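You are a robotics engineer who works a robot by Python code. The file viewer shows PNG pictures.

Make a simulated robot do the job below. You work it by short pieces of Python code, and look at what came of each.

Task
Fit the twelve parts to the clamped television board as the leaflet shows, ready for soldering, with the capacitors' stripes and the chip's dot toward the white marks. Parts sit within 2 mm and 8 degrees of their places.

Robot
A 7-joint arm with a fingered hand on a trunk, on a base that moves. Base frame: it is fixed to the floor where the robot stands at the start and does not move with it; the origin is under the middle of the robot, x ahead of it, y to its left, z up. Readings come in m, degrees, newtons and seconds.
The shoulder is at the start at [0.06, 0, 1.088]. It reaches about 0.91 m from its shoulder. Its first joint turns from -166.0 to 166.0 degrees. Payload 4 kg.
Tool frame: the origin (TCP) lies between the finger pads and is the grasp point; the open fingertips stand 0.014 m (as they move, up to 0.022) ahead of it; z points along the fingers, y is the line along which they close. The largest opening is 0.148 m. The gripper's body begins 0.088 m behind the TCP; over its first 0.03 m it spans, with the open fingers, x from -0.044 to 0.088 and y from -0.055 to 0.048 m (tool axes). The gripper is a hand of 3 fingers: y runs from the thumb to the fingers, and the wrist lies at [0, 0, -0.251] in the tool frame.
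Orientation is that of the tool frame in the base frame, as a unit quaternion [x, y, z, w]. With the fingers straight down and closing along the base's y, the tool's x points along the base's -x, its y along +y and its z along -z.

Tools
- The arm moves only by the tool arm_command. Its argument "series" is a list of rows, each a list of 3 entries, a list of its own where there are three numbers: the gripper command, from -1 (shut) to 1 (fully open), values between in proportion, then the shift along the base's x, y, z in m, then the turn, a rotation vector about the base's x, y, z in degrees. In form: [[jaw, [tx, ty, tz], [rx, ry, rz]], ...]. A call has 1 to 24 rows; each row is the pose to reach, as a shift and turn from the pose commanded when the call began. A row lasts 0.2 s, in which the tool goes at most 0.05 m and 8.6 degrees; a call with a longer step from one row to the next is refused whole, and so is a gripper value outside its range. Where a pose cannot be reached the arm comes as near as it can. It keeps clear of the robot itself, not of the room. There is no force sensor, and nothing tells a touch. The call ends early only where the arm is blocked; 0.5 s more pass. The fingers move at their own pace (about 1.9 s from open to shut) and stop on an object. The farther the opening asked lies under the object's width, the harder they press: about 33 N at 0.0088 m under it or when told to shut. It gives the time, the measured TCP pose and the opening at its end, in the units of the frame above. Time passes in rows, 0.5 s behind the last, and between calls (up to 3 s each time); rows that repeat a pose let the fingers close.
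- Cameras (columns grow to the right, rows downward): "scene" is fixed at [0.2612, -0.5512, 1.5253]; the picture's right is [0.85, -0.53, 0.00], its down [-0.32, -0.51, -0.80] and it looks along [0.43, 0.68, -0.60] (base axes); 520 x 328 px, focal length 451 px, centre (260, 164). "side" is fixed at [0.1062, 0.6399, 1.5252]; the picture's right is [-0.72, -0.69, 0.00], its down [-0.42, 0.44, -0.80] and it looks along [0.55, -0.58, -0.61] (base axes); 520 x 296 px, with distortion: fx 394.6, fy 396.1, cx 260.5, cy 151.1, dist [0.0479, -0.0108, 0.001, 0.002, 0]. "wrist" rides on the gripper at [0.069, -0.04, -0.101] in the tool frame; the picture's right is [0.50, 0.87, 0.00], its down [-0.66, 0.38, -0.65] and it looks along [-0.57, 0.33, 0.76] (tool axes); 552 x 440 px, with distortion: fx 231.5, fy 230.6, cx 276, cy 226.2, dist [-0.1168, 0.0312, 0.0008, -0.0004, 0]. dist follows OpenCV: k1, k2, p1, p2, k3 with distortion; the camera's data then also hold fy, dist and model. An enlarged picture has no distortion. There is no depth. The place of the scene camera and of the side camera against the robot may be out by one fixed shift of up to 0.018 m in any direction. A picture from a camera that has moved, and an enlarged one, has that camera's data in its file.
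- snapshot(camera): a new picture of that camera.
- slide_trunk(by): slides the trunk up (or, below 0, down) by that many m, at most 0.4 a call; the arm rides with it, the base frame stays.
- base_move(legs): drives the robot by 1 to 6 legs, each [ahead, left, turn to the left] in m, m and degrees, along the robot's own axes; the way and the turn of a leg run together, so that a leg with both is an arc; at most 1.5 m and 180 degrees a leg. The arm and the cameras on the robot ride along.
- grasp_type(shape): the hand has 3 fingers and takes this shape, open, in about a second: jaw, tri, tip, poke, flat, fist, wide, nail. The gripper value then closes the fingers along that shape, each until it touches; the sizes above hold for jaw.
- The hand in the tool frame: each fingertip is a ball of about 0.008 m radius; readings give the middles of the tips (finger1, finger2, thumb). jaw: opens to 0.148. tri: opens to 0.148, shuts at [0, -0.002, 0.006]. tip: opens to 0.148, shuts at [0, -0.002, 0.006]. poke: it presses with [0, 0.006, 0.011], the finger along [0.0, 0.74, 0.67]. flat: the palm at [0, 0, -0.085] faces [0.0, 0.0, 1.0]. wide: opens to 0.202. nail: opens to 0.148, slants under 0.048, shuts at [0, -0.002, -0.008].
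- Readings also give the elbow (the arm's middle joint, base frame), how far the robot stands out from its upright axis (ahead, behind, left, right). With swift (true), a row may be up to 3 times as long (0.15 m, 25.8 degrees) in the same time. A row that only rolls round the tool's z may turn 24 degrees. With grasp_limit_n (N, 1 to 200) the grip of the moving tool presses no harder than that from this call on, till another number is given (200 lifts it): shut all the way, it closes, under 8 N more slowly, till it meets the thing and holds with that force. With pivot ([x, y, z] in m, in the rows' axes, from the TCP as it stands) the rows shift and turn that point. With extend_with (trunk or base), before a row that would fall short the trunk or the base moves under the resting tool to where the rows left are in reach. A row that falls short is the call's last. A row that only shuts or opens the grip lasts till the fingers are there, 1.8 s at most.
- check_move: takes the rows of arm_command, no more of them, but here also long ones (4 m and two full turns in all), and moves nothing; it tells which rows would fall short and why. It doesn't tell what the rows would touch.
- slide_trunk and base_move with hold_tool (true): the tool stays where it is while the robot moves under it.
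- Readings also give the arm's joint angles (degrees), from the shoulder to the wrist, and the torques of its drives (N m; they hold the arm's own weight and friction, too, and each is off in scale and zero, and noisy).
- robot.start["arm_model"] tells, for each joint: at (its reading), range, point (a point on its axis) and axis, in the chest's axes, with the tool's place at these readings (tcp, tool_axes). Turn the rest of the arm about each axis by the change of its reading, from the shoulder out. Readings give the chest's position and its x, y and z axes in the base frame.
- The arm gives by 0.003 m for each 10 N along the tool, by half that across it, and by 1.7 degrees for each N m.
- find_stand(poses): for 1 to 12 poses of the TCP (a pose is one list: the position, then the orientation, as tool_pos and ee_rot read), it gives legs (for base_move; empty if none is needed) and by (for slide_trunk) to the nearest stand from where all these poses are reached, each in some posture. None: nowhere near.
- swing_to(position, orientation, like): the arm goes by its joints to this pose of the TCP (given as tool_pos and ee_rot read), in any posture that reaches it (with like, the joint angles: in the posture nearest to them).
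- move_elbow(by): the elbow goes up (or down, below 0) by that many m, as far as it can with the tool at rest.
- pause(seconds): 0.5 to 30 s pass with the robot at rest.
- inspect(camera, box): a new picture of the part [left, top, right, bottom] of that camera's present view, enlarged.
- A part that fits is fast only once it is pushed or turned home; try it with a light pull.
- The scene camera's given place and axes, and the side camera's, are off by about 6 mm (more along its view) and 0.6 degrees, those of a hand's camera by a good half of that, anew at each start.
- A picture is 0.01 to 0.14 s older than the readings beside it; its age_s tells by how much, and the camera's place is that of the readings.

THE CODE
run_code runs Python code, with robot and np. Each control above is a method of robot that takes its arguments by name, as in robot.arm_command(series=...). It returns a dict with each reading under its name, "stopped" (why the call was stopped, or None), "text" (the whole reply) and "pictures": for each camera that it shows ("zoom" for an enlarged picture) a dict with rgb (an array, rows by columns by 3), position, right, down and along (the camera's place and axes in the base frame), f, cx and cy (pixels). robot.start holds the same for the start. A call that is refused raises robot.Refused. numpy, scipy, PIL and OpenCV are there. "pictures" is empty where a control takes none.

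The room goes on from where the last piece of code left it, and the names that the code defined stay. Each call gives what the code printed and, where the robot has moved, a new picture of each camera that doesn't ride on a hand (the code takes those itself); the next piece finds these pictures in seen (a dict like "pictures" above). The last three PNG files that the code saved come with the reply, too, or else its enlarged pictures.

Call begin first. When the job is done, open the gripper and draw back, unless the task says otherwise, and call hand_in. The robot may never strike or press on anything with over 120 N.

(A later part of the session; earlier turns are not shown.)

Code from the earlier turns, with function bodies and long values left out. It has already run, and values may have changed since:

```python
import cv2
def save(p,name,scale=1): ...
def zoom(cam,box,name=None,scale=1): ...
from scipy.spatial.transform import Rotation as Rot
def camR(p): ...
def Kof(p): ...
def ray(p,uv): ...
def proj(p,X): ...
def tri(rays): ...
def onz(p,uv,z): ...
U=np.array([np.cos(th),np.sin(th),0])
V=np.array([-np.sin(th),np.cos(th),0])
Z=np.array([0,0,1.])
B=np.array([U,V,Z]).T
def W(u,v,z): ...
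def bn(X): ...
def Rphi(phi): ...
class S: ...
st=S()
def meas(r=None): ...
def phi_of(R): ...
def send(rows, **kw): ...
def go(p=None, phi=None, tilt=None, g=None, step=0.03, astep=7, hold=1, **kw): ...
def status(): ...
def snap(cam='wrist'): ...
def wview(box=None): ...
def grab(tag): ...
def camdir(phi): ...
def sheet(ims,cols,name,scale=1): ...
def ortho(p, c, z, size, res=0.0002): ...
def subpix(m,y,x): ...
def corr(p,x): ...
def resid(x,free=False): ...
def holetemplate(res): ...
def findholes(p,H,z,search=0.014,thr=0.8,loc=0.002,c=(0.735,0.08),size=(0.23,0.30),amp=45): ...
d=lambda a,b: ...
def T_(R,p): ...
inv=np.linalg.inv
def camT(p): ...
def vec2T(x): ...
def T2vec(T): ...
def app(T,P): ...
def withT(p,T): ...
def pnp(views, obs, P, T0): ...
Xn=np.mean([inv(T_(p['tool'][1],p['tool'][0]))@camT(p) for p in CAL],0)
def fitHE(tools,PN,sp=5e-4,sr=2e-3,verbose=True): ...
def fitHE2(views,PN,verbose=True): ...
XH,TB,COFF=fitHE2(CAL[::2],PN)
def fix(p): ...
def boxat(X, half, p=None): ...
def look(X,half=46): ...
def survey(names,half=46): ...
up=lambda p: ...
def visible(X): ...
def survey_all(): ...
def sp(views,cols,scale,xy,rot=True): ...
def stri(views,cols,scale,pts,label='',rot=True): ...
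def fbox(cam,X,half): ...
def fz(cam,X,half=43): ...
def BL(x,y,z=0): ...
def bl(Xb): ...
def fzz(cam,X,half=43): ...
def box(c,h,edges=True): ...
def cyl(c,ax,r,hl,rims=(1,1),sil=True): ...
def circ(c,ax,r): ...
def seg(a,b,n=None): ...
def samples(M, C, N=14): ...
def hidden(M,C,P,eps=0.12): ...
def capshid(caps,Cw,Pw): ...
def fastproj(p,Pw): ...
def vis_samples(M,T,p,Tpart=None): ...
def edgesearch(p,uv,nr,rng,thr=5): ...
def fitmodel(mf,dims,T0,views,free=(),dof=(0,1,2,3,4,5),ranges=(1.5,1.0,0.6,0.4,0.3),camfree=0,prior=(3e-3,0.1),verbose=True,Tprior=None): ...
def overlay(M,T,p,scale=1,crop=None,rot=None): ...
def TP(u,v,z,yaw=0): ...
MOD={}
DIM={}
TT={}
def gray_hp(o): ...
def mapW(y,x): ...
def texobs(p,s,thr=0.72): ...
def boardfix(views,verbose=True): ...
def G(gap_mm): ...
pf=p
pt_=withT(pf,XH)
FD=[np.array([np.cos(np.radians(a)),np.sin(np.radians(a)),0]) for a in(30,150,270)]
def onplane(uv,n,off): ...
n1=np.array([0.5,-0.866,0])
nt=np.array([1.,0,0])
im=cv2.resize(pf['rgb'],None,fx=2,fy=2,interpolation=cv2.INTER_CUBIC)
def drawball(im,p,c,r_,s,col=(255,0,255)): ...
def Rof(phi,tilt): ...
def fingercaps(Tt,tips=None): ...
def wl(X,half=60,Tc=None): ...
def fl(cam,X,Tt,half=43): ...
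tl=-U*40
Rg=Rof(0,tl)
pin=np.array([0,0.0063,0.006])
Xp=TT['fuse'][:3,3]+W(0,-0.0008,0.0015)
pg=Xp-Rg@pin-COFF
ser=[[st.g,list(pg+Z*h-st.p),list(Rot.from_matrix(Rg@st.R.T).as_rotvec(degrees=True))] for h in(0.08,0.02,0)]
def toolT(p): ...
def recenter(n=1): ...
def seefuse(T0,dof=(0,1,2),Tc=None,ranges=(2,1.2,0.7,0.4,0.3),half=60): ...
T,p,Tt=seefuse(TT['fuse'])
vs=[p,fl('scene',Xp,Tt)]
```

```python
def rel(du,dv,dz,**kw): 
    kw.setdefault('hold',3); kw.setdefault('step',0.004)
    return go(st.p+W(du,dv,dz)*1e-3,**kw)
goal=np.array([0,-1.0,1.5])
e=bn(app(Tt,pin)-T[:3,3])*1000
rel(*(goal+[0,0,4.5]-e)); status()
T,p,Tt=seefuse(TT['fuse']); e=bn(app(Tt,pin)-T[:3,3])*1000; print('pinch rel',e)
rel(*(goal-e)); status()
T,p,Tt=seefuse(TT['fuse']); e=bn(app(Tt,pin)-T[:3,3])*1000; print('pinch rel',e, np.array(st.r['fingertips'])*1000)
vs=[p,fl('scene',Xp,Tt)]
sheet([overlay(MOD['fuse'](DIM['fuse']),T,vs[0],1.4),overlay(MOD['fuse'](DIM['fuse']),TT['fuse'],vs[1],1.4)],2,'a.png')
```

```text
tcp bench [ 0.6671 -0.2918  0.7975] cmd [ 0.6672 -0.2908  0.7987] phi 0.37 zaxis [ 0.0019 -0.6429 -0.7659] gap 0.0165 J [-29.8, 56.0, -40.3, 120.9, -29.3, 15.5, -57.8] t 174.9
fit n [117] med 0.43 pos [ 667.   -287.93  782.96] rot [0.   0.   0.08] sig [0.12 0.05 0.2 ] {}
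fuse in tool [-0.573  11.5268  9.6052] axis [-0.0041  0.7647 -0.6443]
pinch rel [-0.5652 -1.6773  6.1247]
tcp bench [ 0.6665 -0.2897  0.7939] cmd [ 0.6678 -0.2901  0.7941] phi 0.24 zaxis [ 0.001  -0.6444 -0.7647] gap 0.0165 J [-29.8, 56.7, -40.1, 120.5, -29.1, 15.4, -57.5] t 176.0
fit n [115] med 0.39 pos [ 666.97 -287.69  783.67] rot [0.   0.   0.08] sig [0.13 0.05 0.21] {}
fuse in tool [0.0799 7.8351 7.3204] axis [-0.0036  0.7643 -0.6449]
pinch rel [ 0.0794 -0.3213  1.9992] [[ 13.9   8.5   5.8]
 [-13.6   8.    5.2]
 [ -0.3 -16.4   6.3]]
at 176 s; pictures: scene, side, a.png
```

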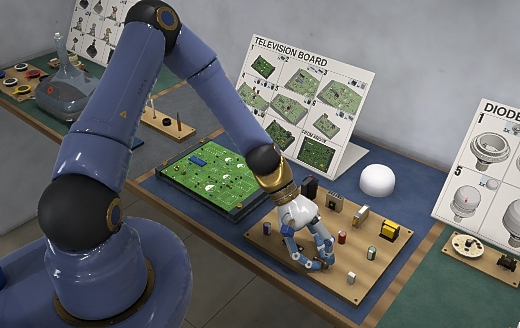

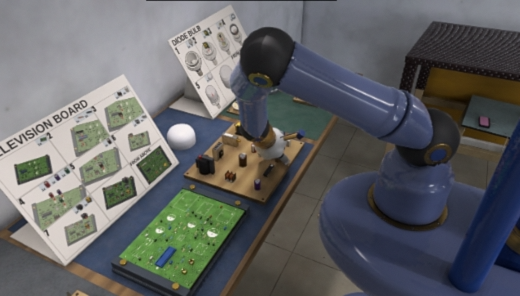

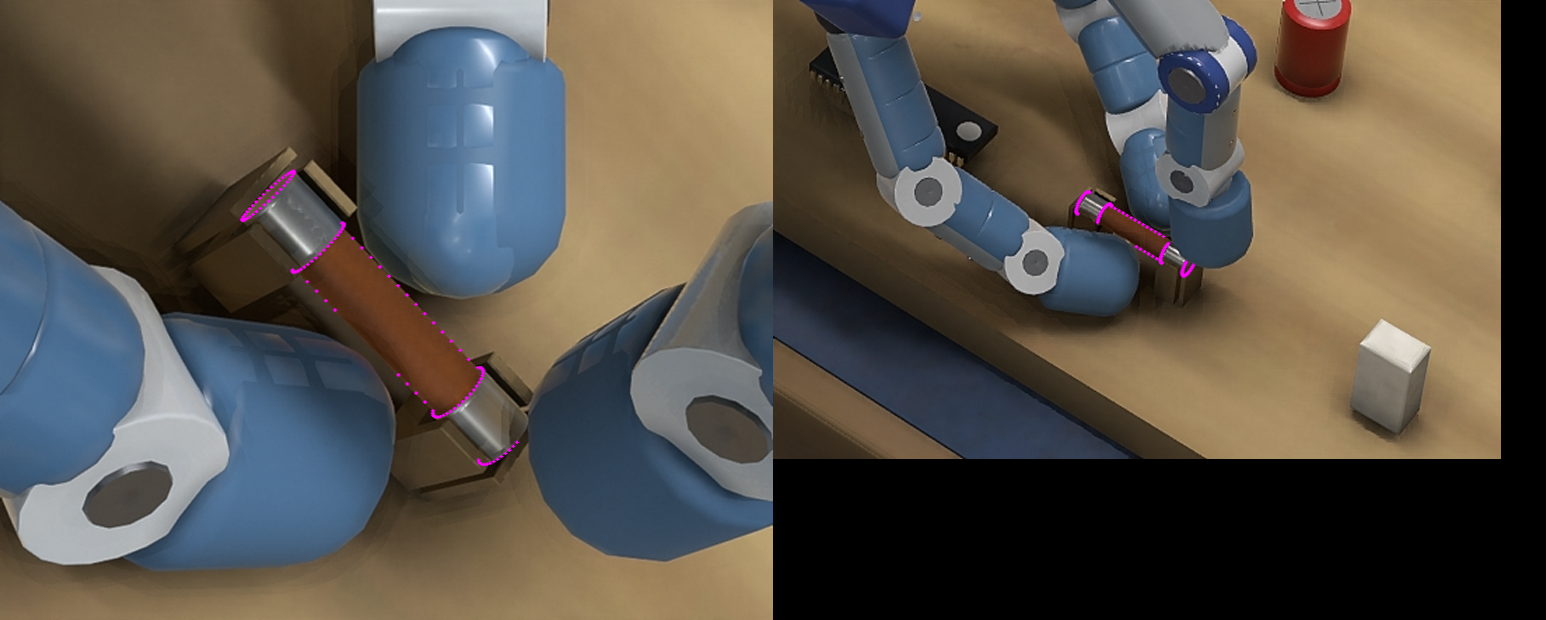

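```python
rel(0,0,-0.8)
r=go(g=G(6.0),hold=8,grasp_limit_n=12); r=robot.pause(seconds=0.5); st.r=r; print(r['text'])
T,p,Tt=seefuse(TT['fuse']); e=bn(app(Tt,pin)-T[:3,3])*1000; print('pinch rel',e)
vs=[p,fl('scene',Xp,Tt)]
sheet([overlay(MOD['fuse'](DIM['fuse']),T,vs[0],1.4),overlay(MOD['fuse'](DIM['fuse']),TT['fuse'],vs[1],1.4)],2,'a.png')
```

```text
t: 179.9
tool_pos: [0.7231, -0.072, 0.7937]
ee_rot: [-0.147, 0.928, -0.339, 0.053]
finger_gap: 0.0076
shape: jaw
fingertips: [[0.0087, 0.0051, 0.0046], [-0.0095, 0.0044, 0.0037], [-0.0003, -0.0081, 0.005]]
joint angles: [-29.8, 56.8, -40.1, 120.5, -29.1, 15.3, -57.4]
joint torques: [-0.68, -15.07, -4.15, -1.96, -0.12, 0.05, 0.01]
elbow: [0.5223, 0.2009, 1.2533]
trunk travel left (down, up): [-0.523, 0.067]
robot x, y, heading: [0.2499, -0.0261, 18.4]
stands out: [0.491, 0.323, 0.342, 0.315]
chest position: [0.2491, -0.0248, 1.0876]
chest axes: [[0.9502, 0.3115, 0.0], [-0.3115, 0.9502, -0.0001], [0.0, 0.0001, 1.0]]
fit n [41] med 1.04 pos [ 668.2  -288.06  785.1 ] rot [0.   0.   0.08] sig [0.45 0.12 0.73] {}
fuse in tool [-1.335   6.0284  5.3525] axis [-0.0034  0.7652 -0.6438]
pinch rel [-1.3342 -0.2156 -0.6698]
at 180 s; pictures: scene, side, a.png
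```

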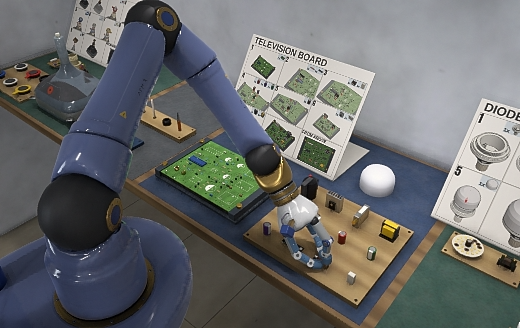

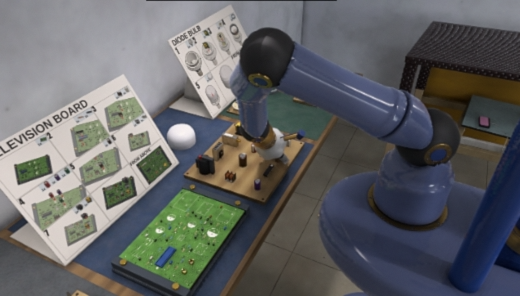

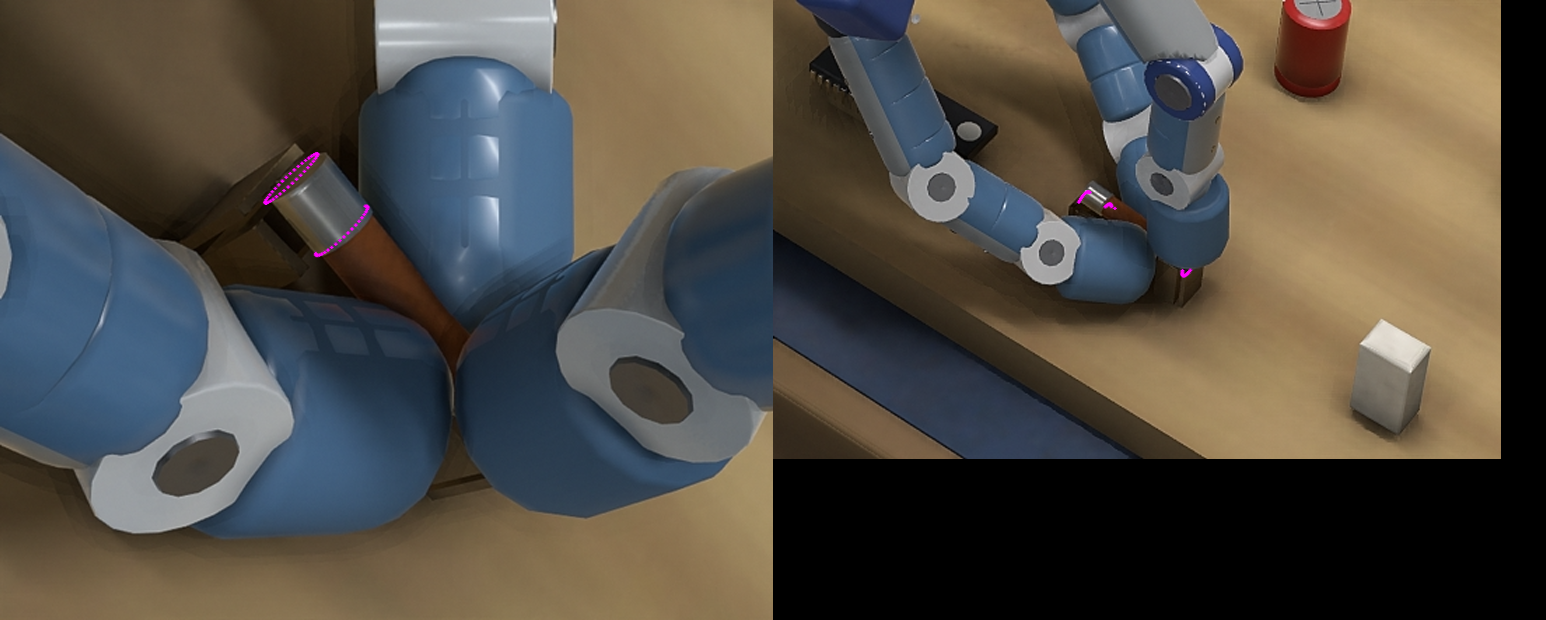

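```python
rel(0,0,10,step=0.002); rel(0,0,20,step=0.005); status(); print(np.array(st.r['fingertips'])*1000)
p=wl(st.p); Tt=camT(p)@inv(XH); vs=[p,fl('scene',st.p,Tt),fl('side',st.p,Tt)]
sheet([up(vs[0]),vs[1],vs[2]],3,'a.png')
```

```text
tcp bench [ 0.6672 -0.2895  0.8237] cmd [ 0.6678 -0.2901  0.8233] phi 0.29 zaxis [-0.0009 -0.6442 -0.7648] gap 0.0082 J [-30.7, 52.0, -41.7, 121.8, -28.3, 17.9, -61.1] t 184.3
[[ 9.5  3.9  4.9]
 [-8.5  3.7  3.8]
 [-0.2 -6.6  3.9]]
at 184 s; pictures: scene, side, a.png
```

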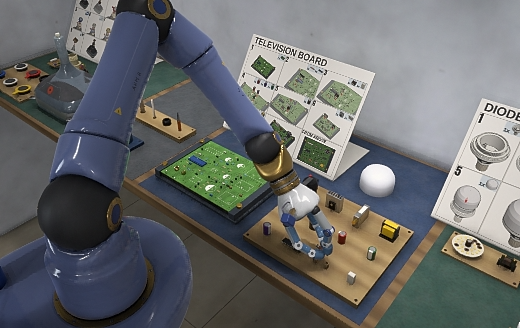

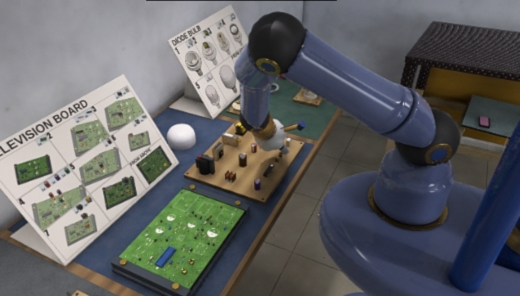

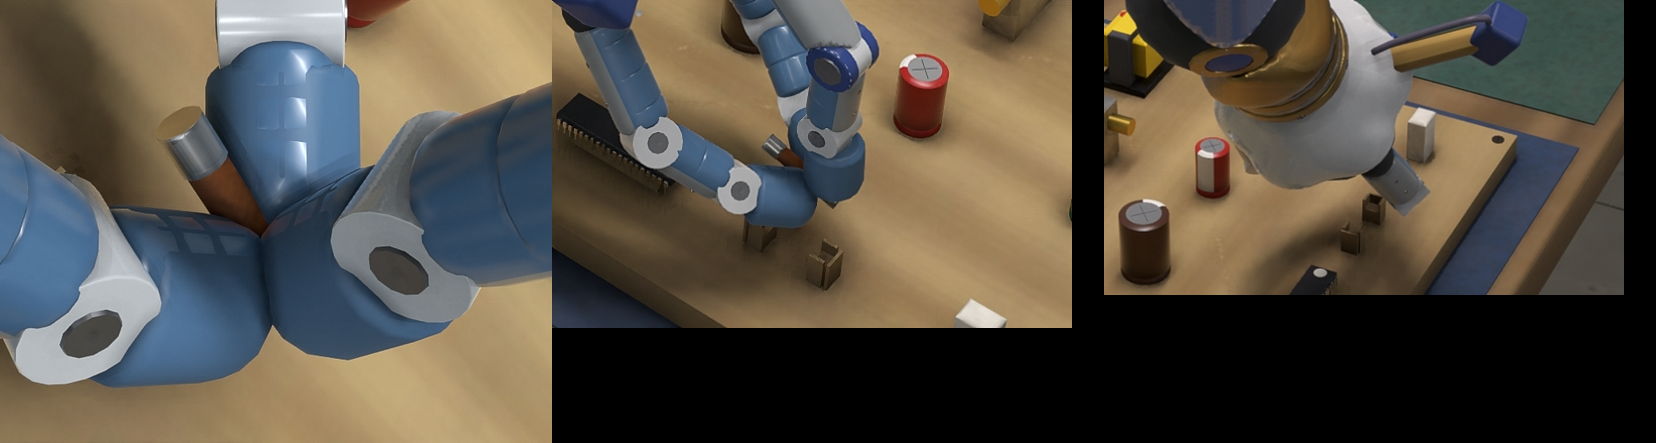

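```python
MOD['fuse']=lambda D:[cyl((0,0,0),1,D['r'],D['a'],(0,0))]+[cyl((0,s*(D['a']+D['l']/2)/2,0),1,D['R'],(D['l']/2-D['a'])/2,(1,1),True) for s in(-1,1)]
DIM['fuse'].update(l=32.0,R=3.175)
# initial guess from the end face centre and the body direction
o,d=ray(p,(551-181,442-123)); o2,d2=ray(p,(551-243,442-215))
Tt=camT(p)@inv(XH); nx=Tt[:3,0]
A=o+d*((Tt[:3,3]-o)@nx)/(d@nx); Bq=o2+d2*((Tt[:3,3]-o2)@nx)/(d2@nx); ay=(A-Bq)/np.linalg.norm(A-Bq); print(app(inv(Tt),A)*1000,Tt[:3,:3].T@ay,bn(ay))
ax=np.cross(ay,Z); ax/=np.linalg.norm(ax); T0=T_(np.c_[ax,ay,np.cross(ax,ay)],A-ay*0.016)
T,D,_=fitmodel(MOD['fuse'],DIM['fuse'],T0,[p],dof=(0,1,2,3,5),prior=(2e-3,0.15),ranges=(1,0.6,0.4,0.3,0.2))
INH=inv(Tt)@T; print(INH[:3,3]*1000,INH[:3,1],bn(T[:3,1]))
r=robot.pause(seconds=2); st.r=r; print(np.array(r['fingertips'])*1000)
p2=wl(st.p,46); Tt2=camT(p2)@inv(XH)
T2,D,_=fitmodel(MOD['fuse'],DIM['fuse'],Tt2@INH,[p2],dof=(0,1,2,3,5),prior=(2e-3,0.15),ranges=(1,0.6,0.4,0.3,0.2))
INH=inv(Tt2)@T2; print(INH[:3,3]*1000,INH[:3,1],bn(T2[:3,1]))
M=MOD['fuse'](DIM['fuse'])
sheet([overlay(M,T,p),overlay(M,T2,p2),overlay(M,T2,dict(fzz('scene',st.p)),crop=(60,440))],3,'a.png')
```

```text
[  0.      12.5309 -10.0735] [-0.      0.5488 -0.836 ] [-0.0039  0.9583  0.2857]
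fit n [81] med 0.37 pos [ 668.42 -287.68  817.11] rot [19.43 -0.27  1.07] sig [ 0.45  0.3   0.62 13.78 12.28] {}
[-0.1978  4.8267  3.7516] [ 0.0154  0.5067 -0.862 ] [-0.0192  0.9428  0.3327]
[[ 8.8  3.6  5.1]
 [-8.5  3.7  3.8]
 [-0.2 -6.6  3.9]]
fit n [74] med 0.40 pos [ 668.54 -287.91  817.06] rot [20.2  -0.4   1.41] sig [ 0.42  0.32  0.58 12.71 11.69] {}
[-0.3073  4.6922  3.9396] [ 0.0218  0.495  -0.8686] [-0.0256  0.9381  0.3453]
at 186 s; pictures: scene, side, a.png
```

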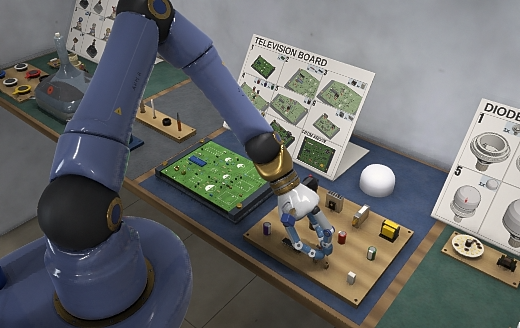

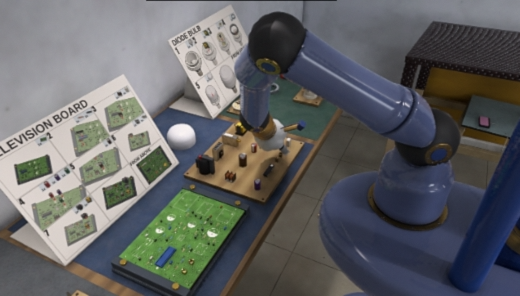

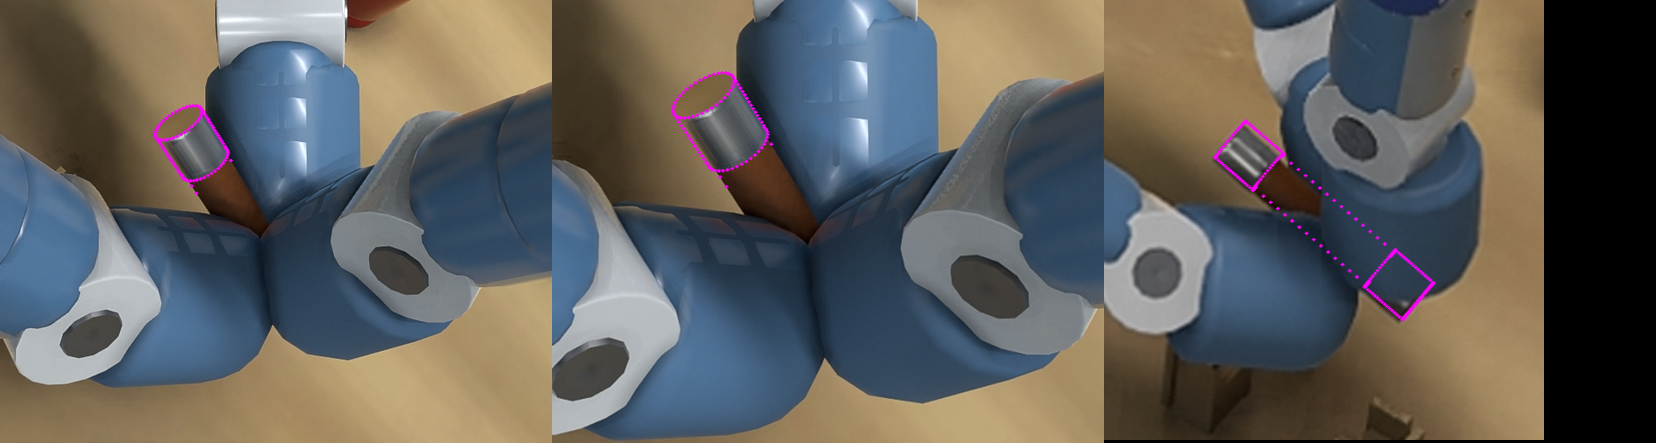

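```python
go(st.p+Z*0.09,step=0.015); go(W(0.68,-0.10,0.93),tilt=[0,0,0],step=0.02,astep=5)
go(W(0.68,0.10,0.92),phi=-180,step=0.02); status()
CLIP=BL(-63.9,110,8.0)
tl=U*45; Rg=Rof(-180,tl)
pg=CLIP-Rg@INH[:3,3]
ser=[[st.g,list(pg+Z*h-st.p),list(Rot.from_matrix(Rg@st.R.T).as_rotvec(degrees=True))] for h in(0.08,0.02,0)]
print(robot.check_move(series=ser)['text'])
go(pg+Z*0.08,tilt=tl,astep=5); go(pg+Z*0.025,step=0.012,hold=3); status()
def wide():
    return [fix(wview(b)) for b in ([130,0,420,231],[130,100,420,331])]
wv=wide(); sheet([up(x) for x in wv],2,'a.png'); Tc=boardfix(wv)
p=wl(st.p,46,Tc); Tt=Tc@inv(XH)
vs=[p,fl('scene',st.p,Tt),fl('side',st.p,Tt)]
sheet([overlay(M,Tt@INH,q) for q in vs],3,'b.png')
```

```text
tcp bench [0.6799 0.0998 0.9208] cmd [0.68 0.1  0.92] phi 179.92 zaxis [ 0.0003  0.002  -1.    ] gap 0.0064 J [-66.4, 37.1, -52.0, 108.5, 36.7, 52.7, 87.0] t 197.4
every row is in reach
fingertips at the last pose, as now bent (base frame): [[0.606, 0.376, 0.794], [0.587, 0.37, 0.795], [0.593, 0.384, 0.806]]
tcp bench [0.6811 0.1721 0.8268] cmd [0.6833 0.1723 0.8278] phi -179.88 zaxis [ 0.0026  0.7097 -0.7045] gap 0.0059 J [-31.8, 47.7, -22.0, 116.2, 93.1, 58.0, 26.1] t 202.0
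boardfix n 42 err 0.042 tool shift mm [ 0.42 -0.33 -0.44] rot [-0.05 -0.05 -0.03]
at 202 s; pictures: scene, side, a.png, b.png
```

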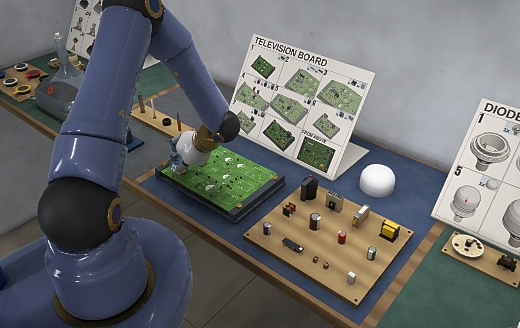

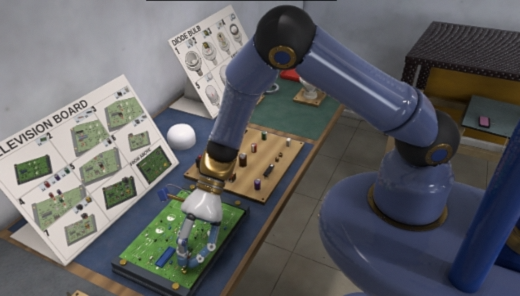

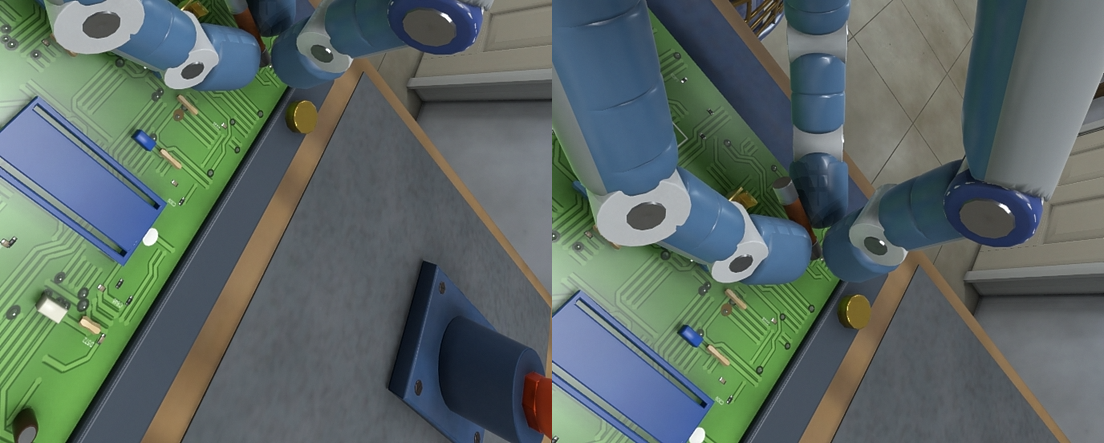

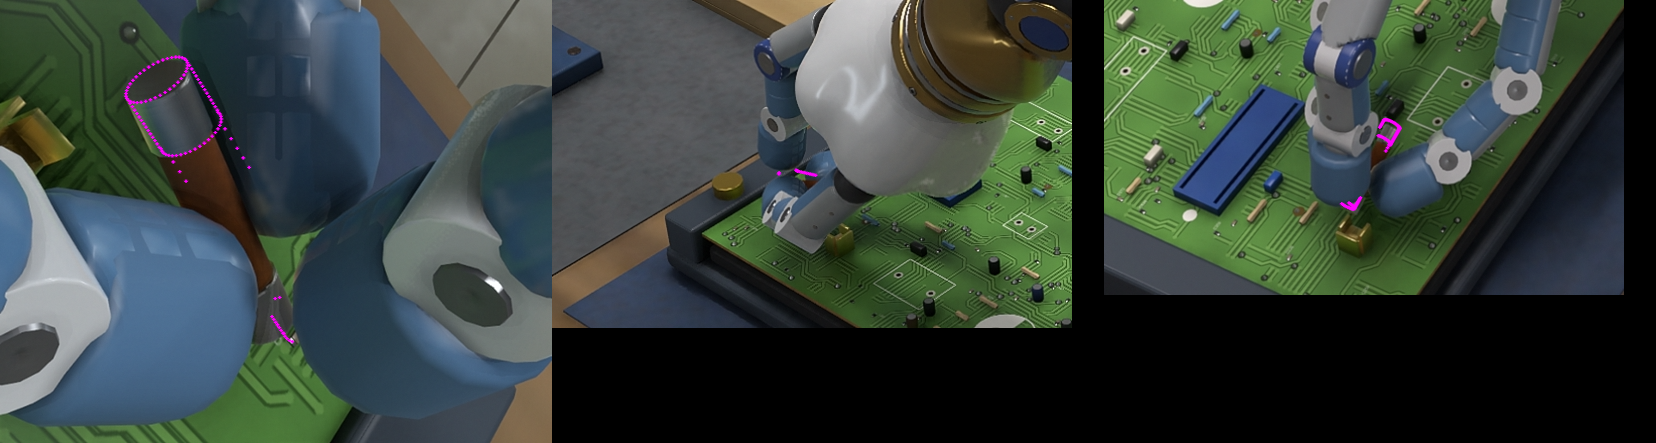

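```python
print(np.array(st.r['fingertips'])*1000)
def shrink(p,d=0.0015):
    p['caps']=[(a,b,r_-d) for a,b,r_ in p['caps']]; return p
def measure(name,dof=(0,1,2,3,4,5),cams=('side','scene'),half=46,ranges=(1,0.6,0.4,0.3,0.2),prior=(1e-3,0.05),show='a.png',crop=None,X=None):
    global INH
    Tc=boardfix(wide()); Tt=Tc@inv(XH); T0=Tt@INH; X=T0[:3,3] if X is None else X
    vs=[shrink(wl(X,half,Tc))]+[fl(c,X,Tt) for c in cams]
    T,D,vs=fitmodel(MOD[name],DIM[name],T0,vs,dof=dof,prior=prior,ranges=ranges)
    INH=inv(Tt)@T; L=inv(TB)@T
    print('in hand',(INH[:3,3]*1000).round(2),'| on board',(L[:3,3]*1000).round(2),'euler',Rot.from_matrix(L[:3,:3]).as_euler('xyz',degrees=True).round(2))
    if show:
        M=MOD[name](DIM[name]); sheet([overlay(M,T,vs[0])]+[overlay(M,T,q,crop=(crop or 70,440)) for q in vs[1:]],3,show)
    st.vs=vs
    return T,Tt
T,Tt=measure('fuse',dof=(0,1,2,3,5),cams=('side',))
print(bn(T[:3,1]))
```

```text
[[ 10.2   5.6   5.8]
 [-10.1   5.7   6.2]
 [ -0.3 -11.1   5.6]]
boardfix n 42 err 0.041 tool shift mm [ 0.42 -0.33 -0.45] rot [-0.05 -0.05 -0.03]
fit n [85, 57] med 1.12 pos [681.74 172.13 820.79] rot [  16.46   -0.45 -177.87] sig [0.05 0.06 0.08 5.66 3.32] {}
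in hand [0.16 5.06 3.81] | on board [-65.16 110.37  32.14] euler [  16.46   -0.45 -177.88]
[ 0.0379 -0.9583  0.2833]
at 202 s; pictures: a.png
```

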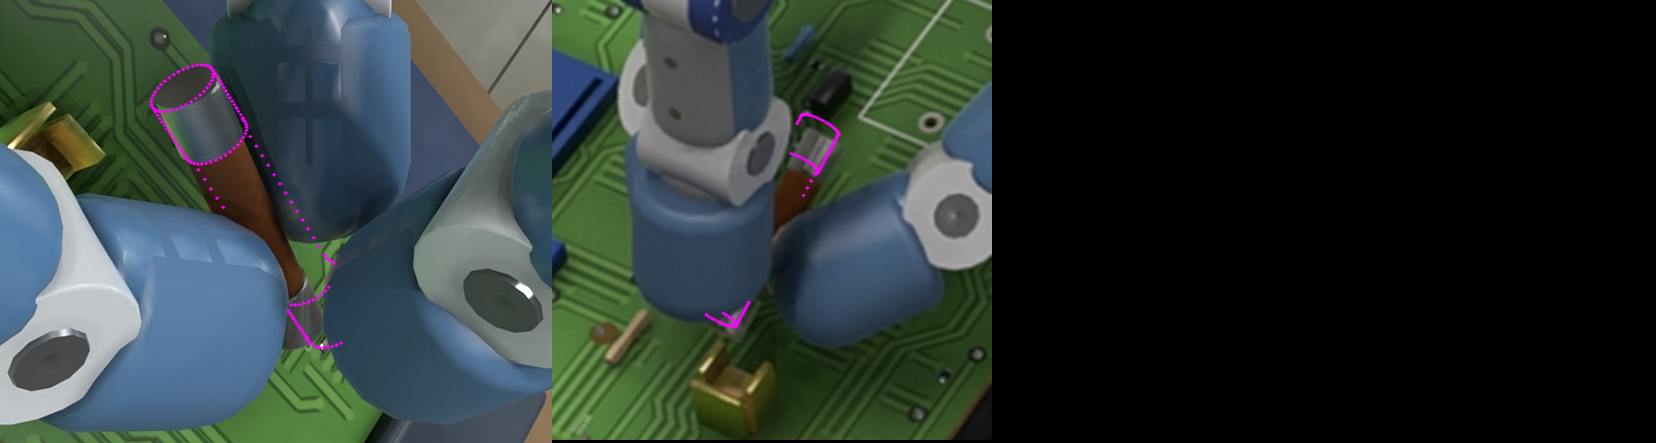

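```python
vs=st.vs; best=None
Tbase=Tt@INH
for a in (8,12):
    T0=Tbase@vec2T([0,0,0,np.radians(a),0,0]); T0[:3,3]+=Tbase[:3,1]*0.016-T0[:3,1]*0.016
    T,D,v2=fitmodel(MOD['fuse'],DIM['fuse'],T0,vs,dof=(0,1,2,3,5),prior=(2e-3,0.15),ranges=(1.5,1,0.6,0.4,0.3,0.2))
    print((inv(Tt)@T)[:3,3]*1000,bn(T[:3,1]))
sheet([overlay(M,T,vs[0]),overlay(M,T,vs[1],crop=(60,440))],2,'a.png',1.3)
```

```text
fit n [152, 41] med 0.69 pos [681.86 171.75 818.21] rot [ 24.02   0.91 179.12] sig [0.06 0.07 0.07 3.1  2.82] {}
[0.2732 7.1639 5.3659] [-0.0204 -0.9132  0.4069]
fit n [117, 67] med 0.91 pos [681.94 171.13 818.65] rot [  27.16   -0.22 -178.29] sig [0.05 0.07 0.06 4.13 3.48] {}
[0.3534 7.2851 4.6085] [ 0.0282 -0.8893  0.4565]
at 202 s; pictures: a.png
```

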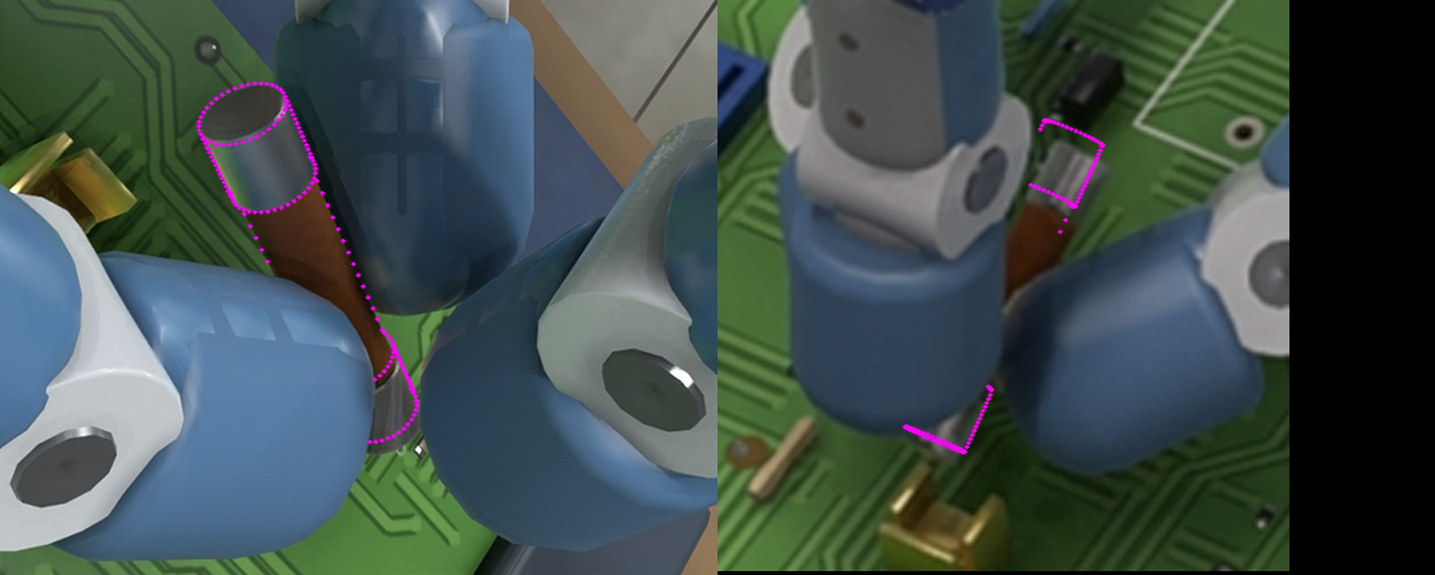

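```python
T0=Tbase@vec2T([0,0,0,np.radians(7.5),0,0]); T0[:3,3]=W(681.8,171.9,818.0)*1e-3
T0[:3,:3]=B@Rot.from_euler('xyz',[24,0,179],degrees=True).as_matrix()
Ta,D,v2=fitmodel(MOD['fuse'],DIM['fuse'],T0,vs[:1],dof=(0,1,2,3,5),prior=(2e-3,0.15),ranges=(1,0.6,0.4,0.3,0.2))
T,D,v2=fitmodel(MOD['fuse'],DIM['fuse'],Ta,vs,dof=(0,1,2,3,5),prior=(2e-3,0.15),ranges=(0.6,0.4,0.3,0.2))
print((inv(Tt)@T)[:3,3]*1000,bn(T[:3,1]))
sheet([overlay(M,T,vs[0]),overlay(M,T,vs[1],crop=(60,440))],2,'a.png',1.3)
```

```text
fit n [148] med 0.41 pos [681.32 172.06 817.39] rot [ 23.55   0.19 178.57] sig [0.27 0.32 0.32 5.38 4.22] {}
fit n [148, 129] med 0.66 pos [681.36 172.04 817.45] rot [ 23.75   0.14 178.69] sig [0.04 0.04 0.04 2.75 2.36] {}
[-0.2207  7.4968  6.1039] [-0.0219 -0.915   0.4028]
at 202 s; pictures: a.png
```

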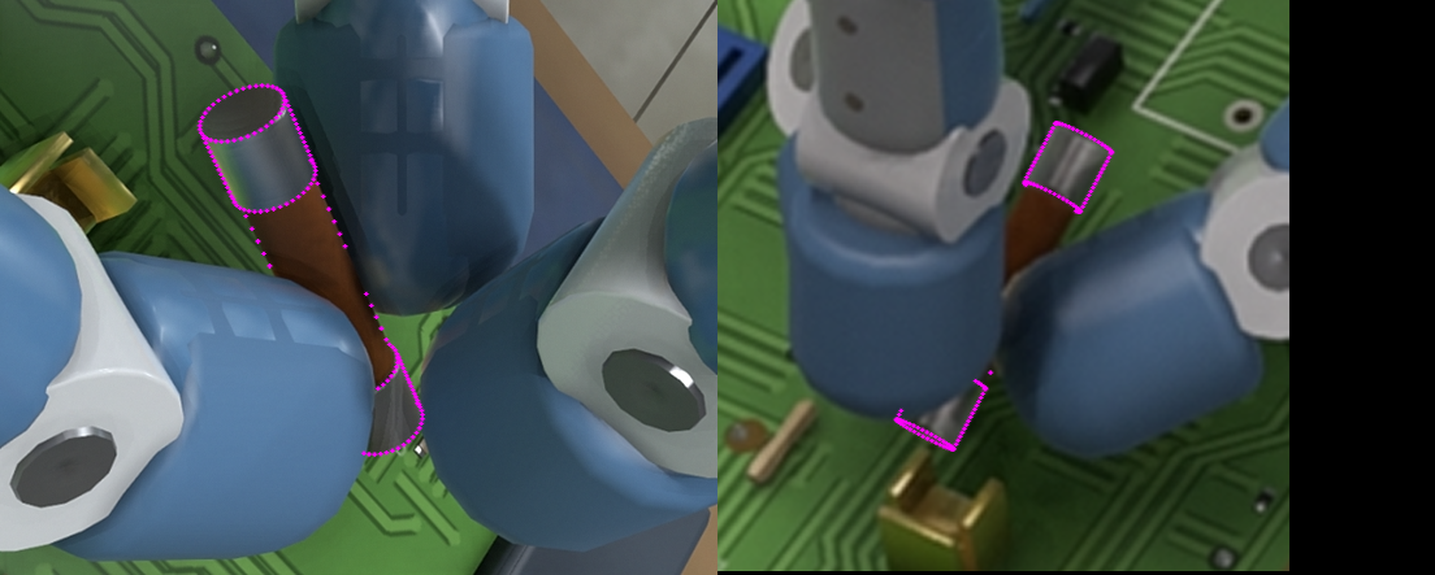

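```python
INH=inv(Tt)@T
def moveT(Tt,Td,step=0.004,hold=3,**kw):
    # shift the commanded pose by the measured-to-desired difference
    dR=Td[:3,:3]@Tt[:3,:3].T; Rn=dR@st.R
    A=Rn@Rphi(st.phi).T  # = tilt * extra yaw
    zt=A@Z; axv=np.cross(Z,zt); ang=np.arctan2(np.linalg.norm(axv),zt[2]); tv=axv/(np.linalg.norm(axv)+1e-12)*ang
    Y=Rot.from_rotvec(-tv).as_matrix()@A; dphi=np.degrees(np.arctan2(Y[1,0],Y[0,0]))
    return go(st.p+Td[:3,3]-Tt[:3,3],phi=st.phi+dphi,tilt=np.degrees(tv),step=step,astep=3,hold=hold,**kw)
def Lb(X): return (app(inv(TB),X)*1000)
def fuse_goal(T,Tt,zp,y=110.5):
    pin=np.array([0,0.00565,0.006]); ax=TB[:3,:3].T@T[:3,1]; yaw=np.arctan2(ax[0],-ax[1])
    Rz=Rot.from_euler('z',-yaw).as_matrix(); Td=T_(Rz@Tt[:3,:3],Tt[:3,3]); c=Lb((Td@INH)[:3,3]); q=Lb(app(Td,pin))
    Td[:3,3]+=TB[:3,:3]@np.array([-63.9-c[0],y-q[1],zp-q[2]])*1e-3; return Td
def fusereport(T,Tt): print('pinch',Lb(app(Tt,np.array([0,0.00565,0.006]))).round(2),'low end',Lb(app(T,np.array([0,-0.016,0]))).round(2),'high end',Lb(app(T,np.array([0,0.016,0]))).round(2),np.array(st.r['fingertips']).ravel()*1000)
moveT(Tt,fuse_goal(T,Tt,22.5))
T,Tt=measure('fuse',dof=(0,1,2,3,5),cams=('side',),ranges=(0.8,0.6,0.4,0.3,0.2),crop=60); fusereport(T,Tt)
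```

```text
boardfix n 39 err 0.033 tool shift mm [ 0.64 -0.8  -0.29] rot [-0.04  0.02  0.04]
fit n [137, 109] med 0.68 pos [683.3  171.22 809.13] rot [  23.53   -0.13 -179.39] sig [0.04 0.05 0.05 2.97 2.49] {}
in hand [-0.3   7.3   6.27] | on board [-63.6  109.45  20.48] euler [  23.53   -0.13 -179.4 ]
pinch [-63.32 110.43  21.85] low end [-63.77 124.12  14.09] high end [-63.43  94.78  26.87] [  9.5   5.    6.6  -9.6   5.5   5.8  -0.3 -11.1   5.6]
at 203 s; pictures: scene, side, a.png
```

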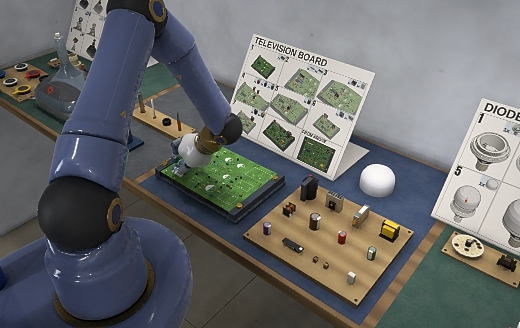

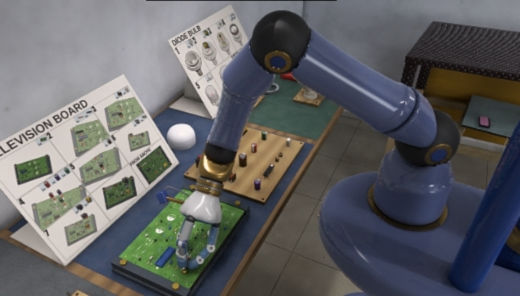

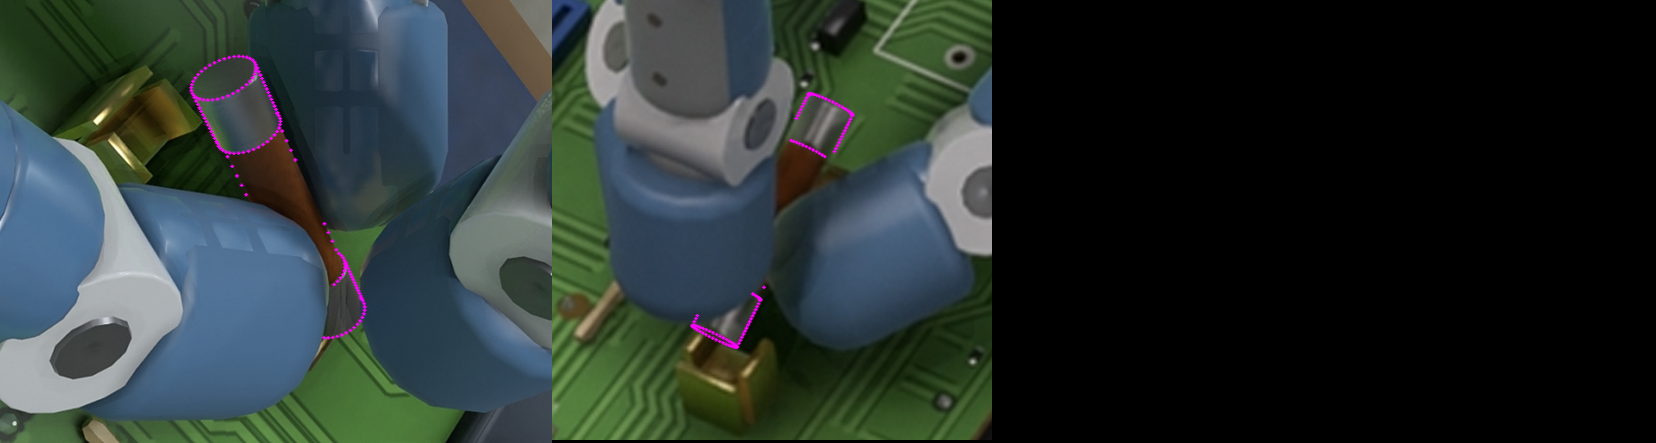

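```python
rel(-0.2,0,-6.3,step=0.002)
T,Tt=measure('fuse',dof=(0,1,2,3,5),cams=('side',),ranges=(1.0,0.6,0.4,0.3,0.2),crop=60); fusereport(T,Tt)
```

```text
boardfix n 39 err 0.027 tool shift mm [-0.17  0.25  0.45] rot [-0.03 -0.04 -0.02]
fit n [40, 88] med 1.05 pos [683.68 170.59 803.8 ] rot [  21.22   -0.28 -179.08] sig [0.05 0.06 0.06 5.31 3.88] {}
in hand [-0.24  7.22  6.55] | on board [-63.22 108.82  15.16] euler [  21.22   -0.28 -179.09]
pinch [-63.   109.55  16.66] low end [-63.49 123.73   9.37] high end [-62.96  93.91  20.95] [  8.7   6.4   5.8 -10.2   6.2   5.7  -0.3 -11.1   5.6]
at 205 s; pictures: scene, side, a.png
```

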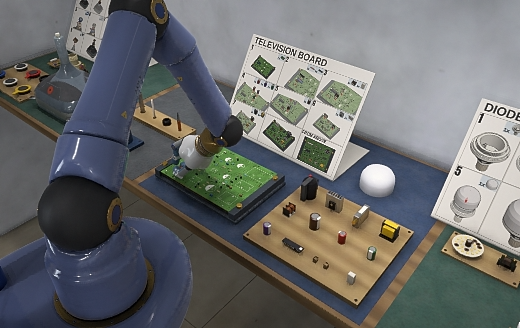

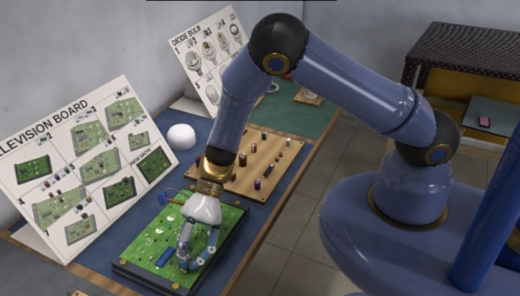

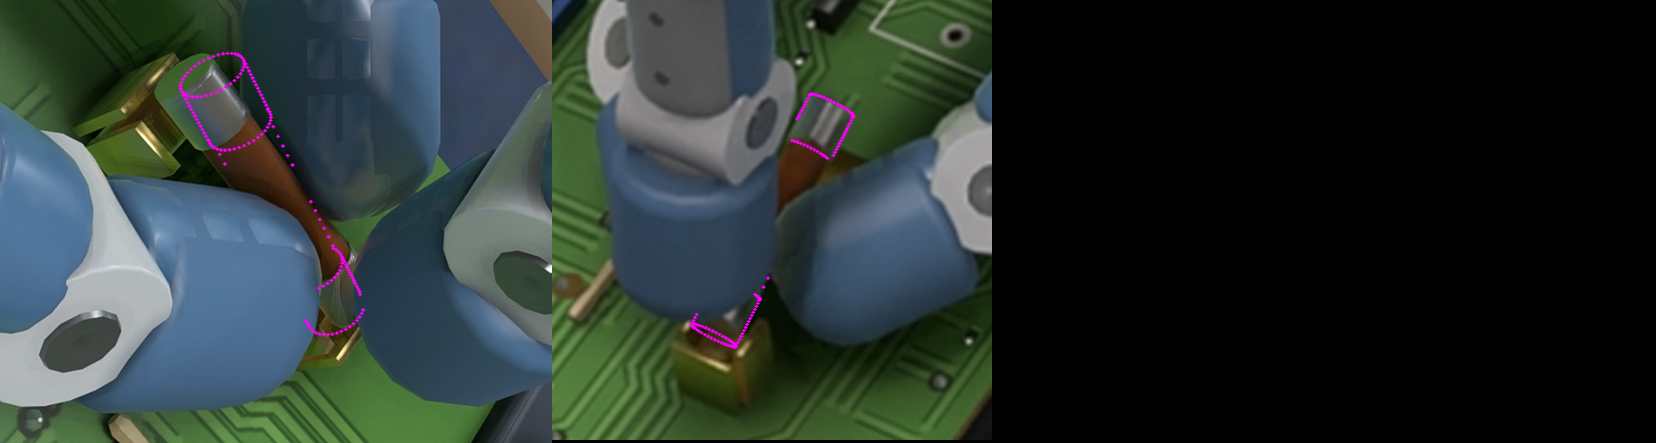

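```python
def score(M,T,views):
    s=[]
    for p in views:
        K,uv,nr,_=vis_samples(M,T,p)
        if K.sum()<5: continue
        d,ok=edgesearch(p,uv[K],nr[K],1.5,thr=8); s.append((ok*np.exp(-0.5*(d/0.8)**2)).mean())
    return np.array(s)
def multifit(name,starts,vs,**kw):
    best=None; M=MOD[name](DIM[name])
    for T0 in starts:
        try: T,D,_=fitmodel(MOD[name],DIM[name],T0,vs,verbose=False,**kw)
        except Exception as ex: continue
        s=score(M,T,vs)
        if best is None or s.sum()>best[0].sum(): best=(s,T)
    print('score',best[0]); return best[1]
def fusefit(angles):
    global INH
    Tc=boardfix(wide()); Tt=Tc@inv(XH); X=(Tt@INH)[:3,3]; vs=[shrink(wl(X,46,Tc)),fl('side',X,Tt)]
    P=T_(np.eye(3),[0,0.00565,0.006])
    T=multifit('fuse',[Tt@P@vec2T([0,0,0,np.radians(a),0,0])@inv(P)@INH for a in angles],vs,dof=(0,1,2,3,5),prior=(2e-3,0.15),ranges=(1,0.6,0.4,0.3,0.2))
    INH=inv(Tt)@T; fusereport(T,Tt); print('tilt',np.degrees(np.arcsin(T[2,1])))
    M=MOD['fuse'](DIM['fuse']); sheet([overlay(M,T,vs[0]),overlay(M,T,vs[1],crop=(60,440))],2,'a.png'); return T,Tt
T,Tt=fusefit([-10,-6,6,10])
```

```text
boardfix n 39 err 0.029 tool shift mm [-0.17  0.25  0.46] rot [-0.04 -0.03 -0.01]
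score [0.7045 0.5449]
pinch [-62.99 109.55  16.66] low end [-64.31 123.76  11.93] high end [-61.89  92.56  18.66] [  8.7   6.4   5.8 -10.2   6.2   5.7  -0.3 -11.1   5.6]
tilt 12.129154939470734
at 205 s; pictures: a.png
```

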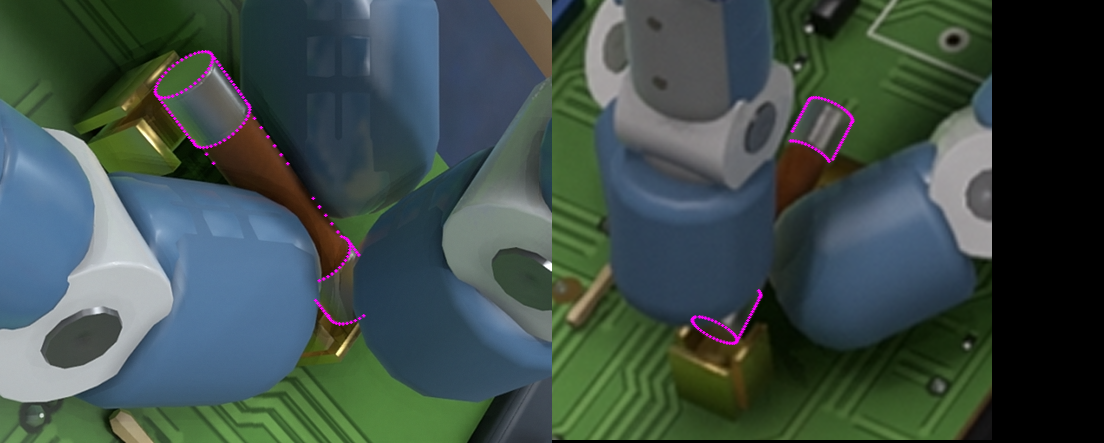

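```python
def fuse_goal2(T,Tt,dz,yc=109.7):
    ax=TB[:3,:3].T@T[:3,1]; yaw=np.arctan2(ax[0],-ax[1])
    Rz=Rot.from_euler('z',-yaw*0.8).as_matrix(); Td=T_(Rz@Tt[:3,:3],Tt[:3,3]); c=Lb((Td@INH)[:3,3])
    Td[:3,3]+=TB[:3,:3]@np.array([-63.9-c[0],yc-c[1],dz])*1e-3; return Td
moveT(Tt,fuse_goal2(T,Tt,-1.5),step=0.002)
T,Tt=fusefit([0,-4,4])
```

```text
boardfix n 38 err 0.027 tool shift mm [-0.37 -0.51  0.36] rot [-0.06  0.07 -0.07]
score [0.6737 0.6843]
pinch [-63.82 110.57  15.15] low end [-64.13 125.07  11.99] high end [-63.98  93.09  13.23] [ 10.2   6.5   5.6  -8.5   5.1   5.3  -0.3 -11.1   5.6]
tilt 2.2200024227863384
at 206 s; pictures: scene, side, a.png
```

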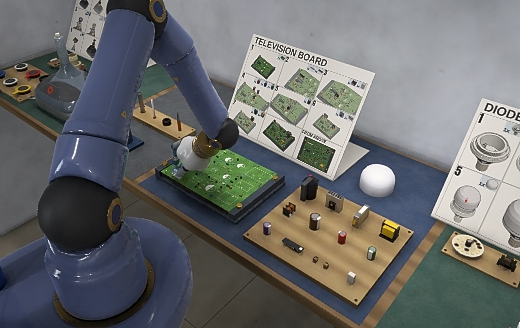

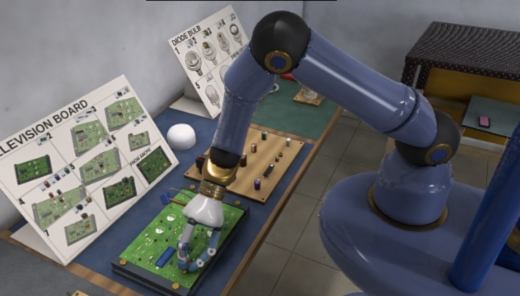

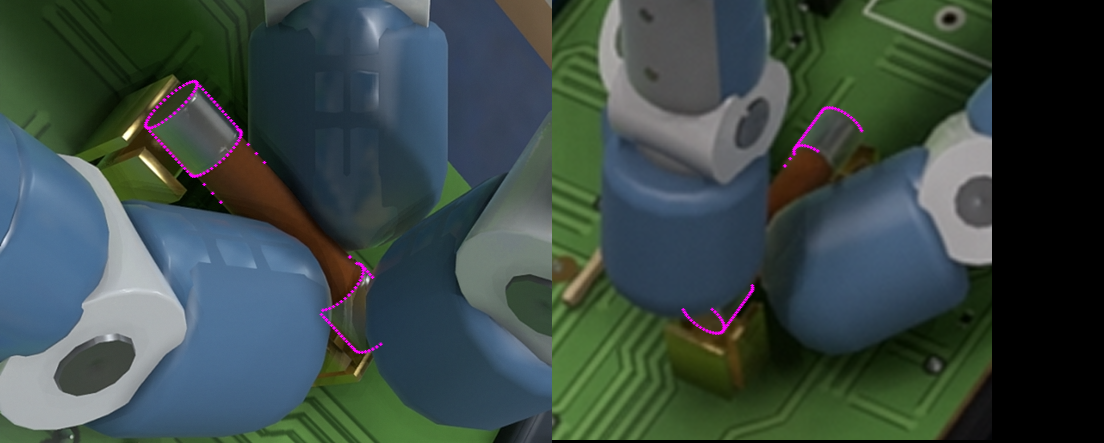

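```python
rel(0,1.0,0); T,Tt=fusefit([0])
```

```text
boardfix n 38 err 0.028 tool shift mm [ 0.81 -0.36 -1.06] rot [ 0.02 -0.03 -0.01]
score [0.6938 0.6552]
pinch [-63.71 112.25  14.78] low end [-64.26 126.59  12.63] high end [-62.94  94.64  13.91] [  9.8   5.7   5.8  -8.8   5.4   5.8  -0.3 -11.1   5.6]
tilt 2.287512117481259
at 207 s; pictures: scene, side, a.png
```

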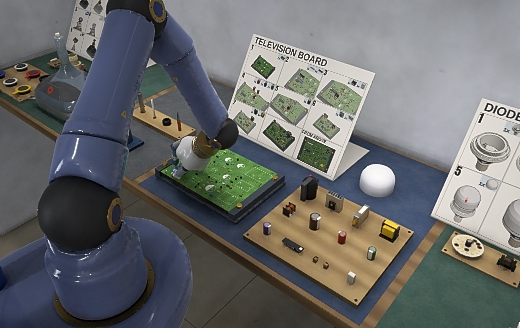

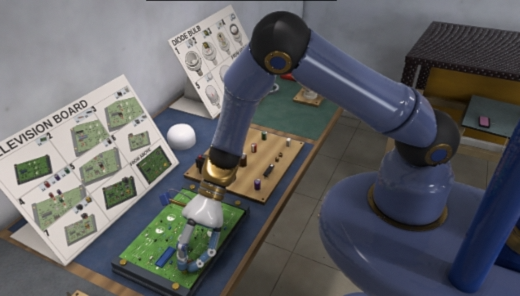

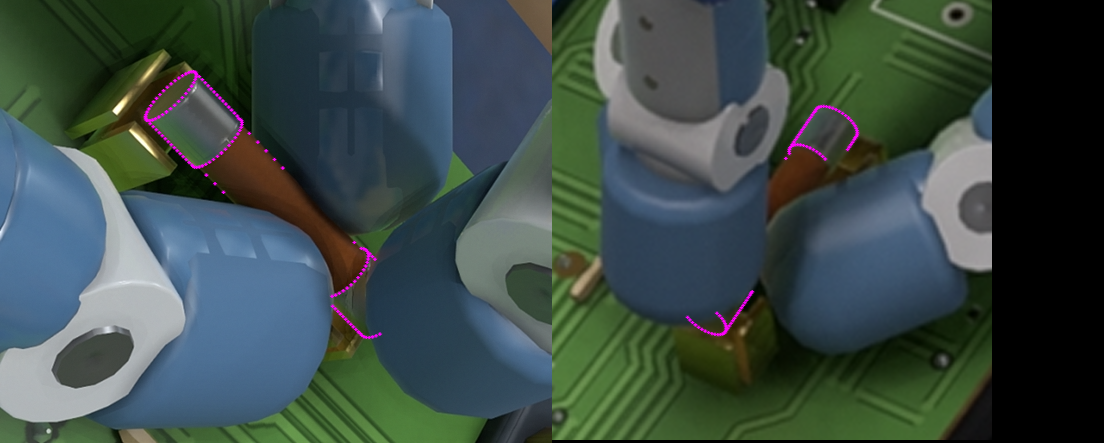

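```python
rel(-0.2,-0.5,-1.6); T,Tt=fusefit([0,-3,3])
```

```text
boardfix n 38 err 0.028 tool shift mm [ 0.1  -0.3  -0.37] rot [-0.02  0.03 -0.04]
score [0.6735 0.6422]
pinch [-64.26 111.48  13.8 ] low end [-64.25 126.52  12.3 ] high end [-64.    94.53  13.16] [  9.8   5.7   5.8  -8.8   5.2   6.3  -0.3 -11.1   5.6]
tilt 1.537846471058436
at 208 s; pictures: scene, side, a.png
```

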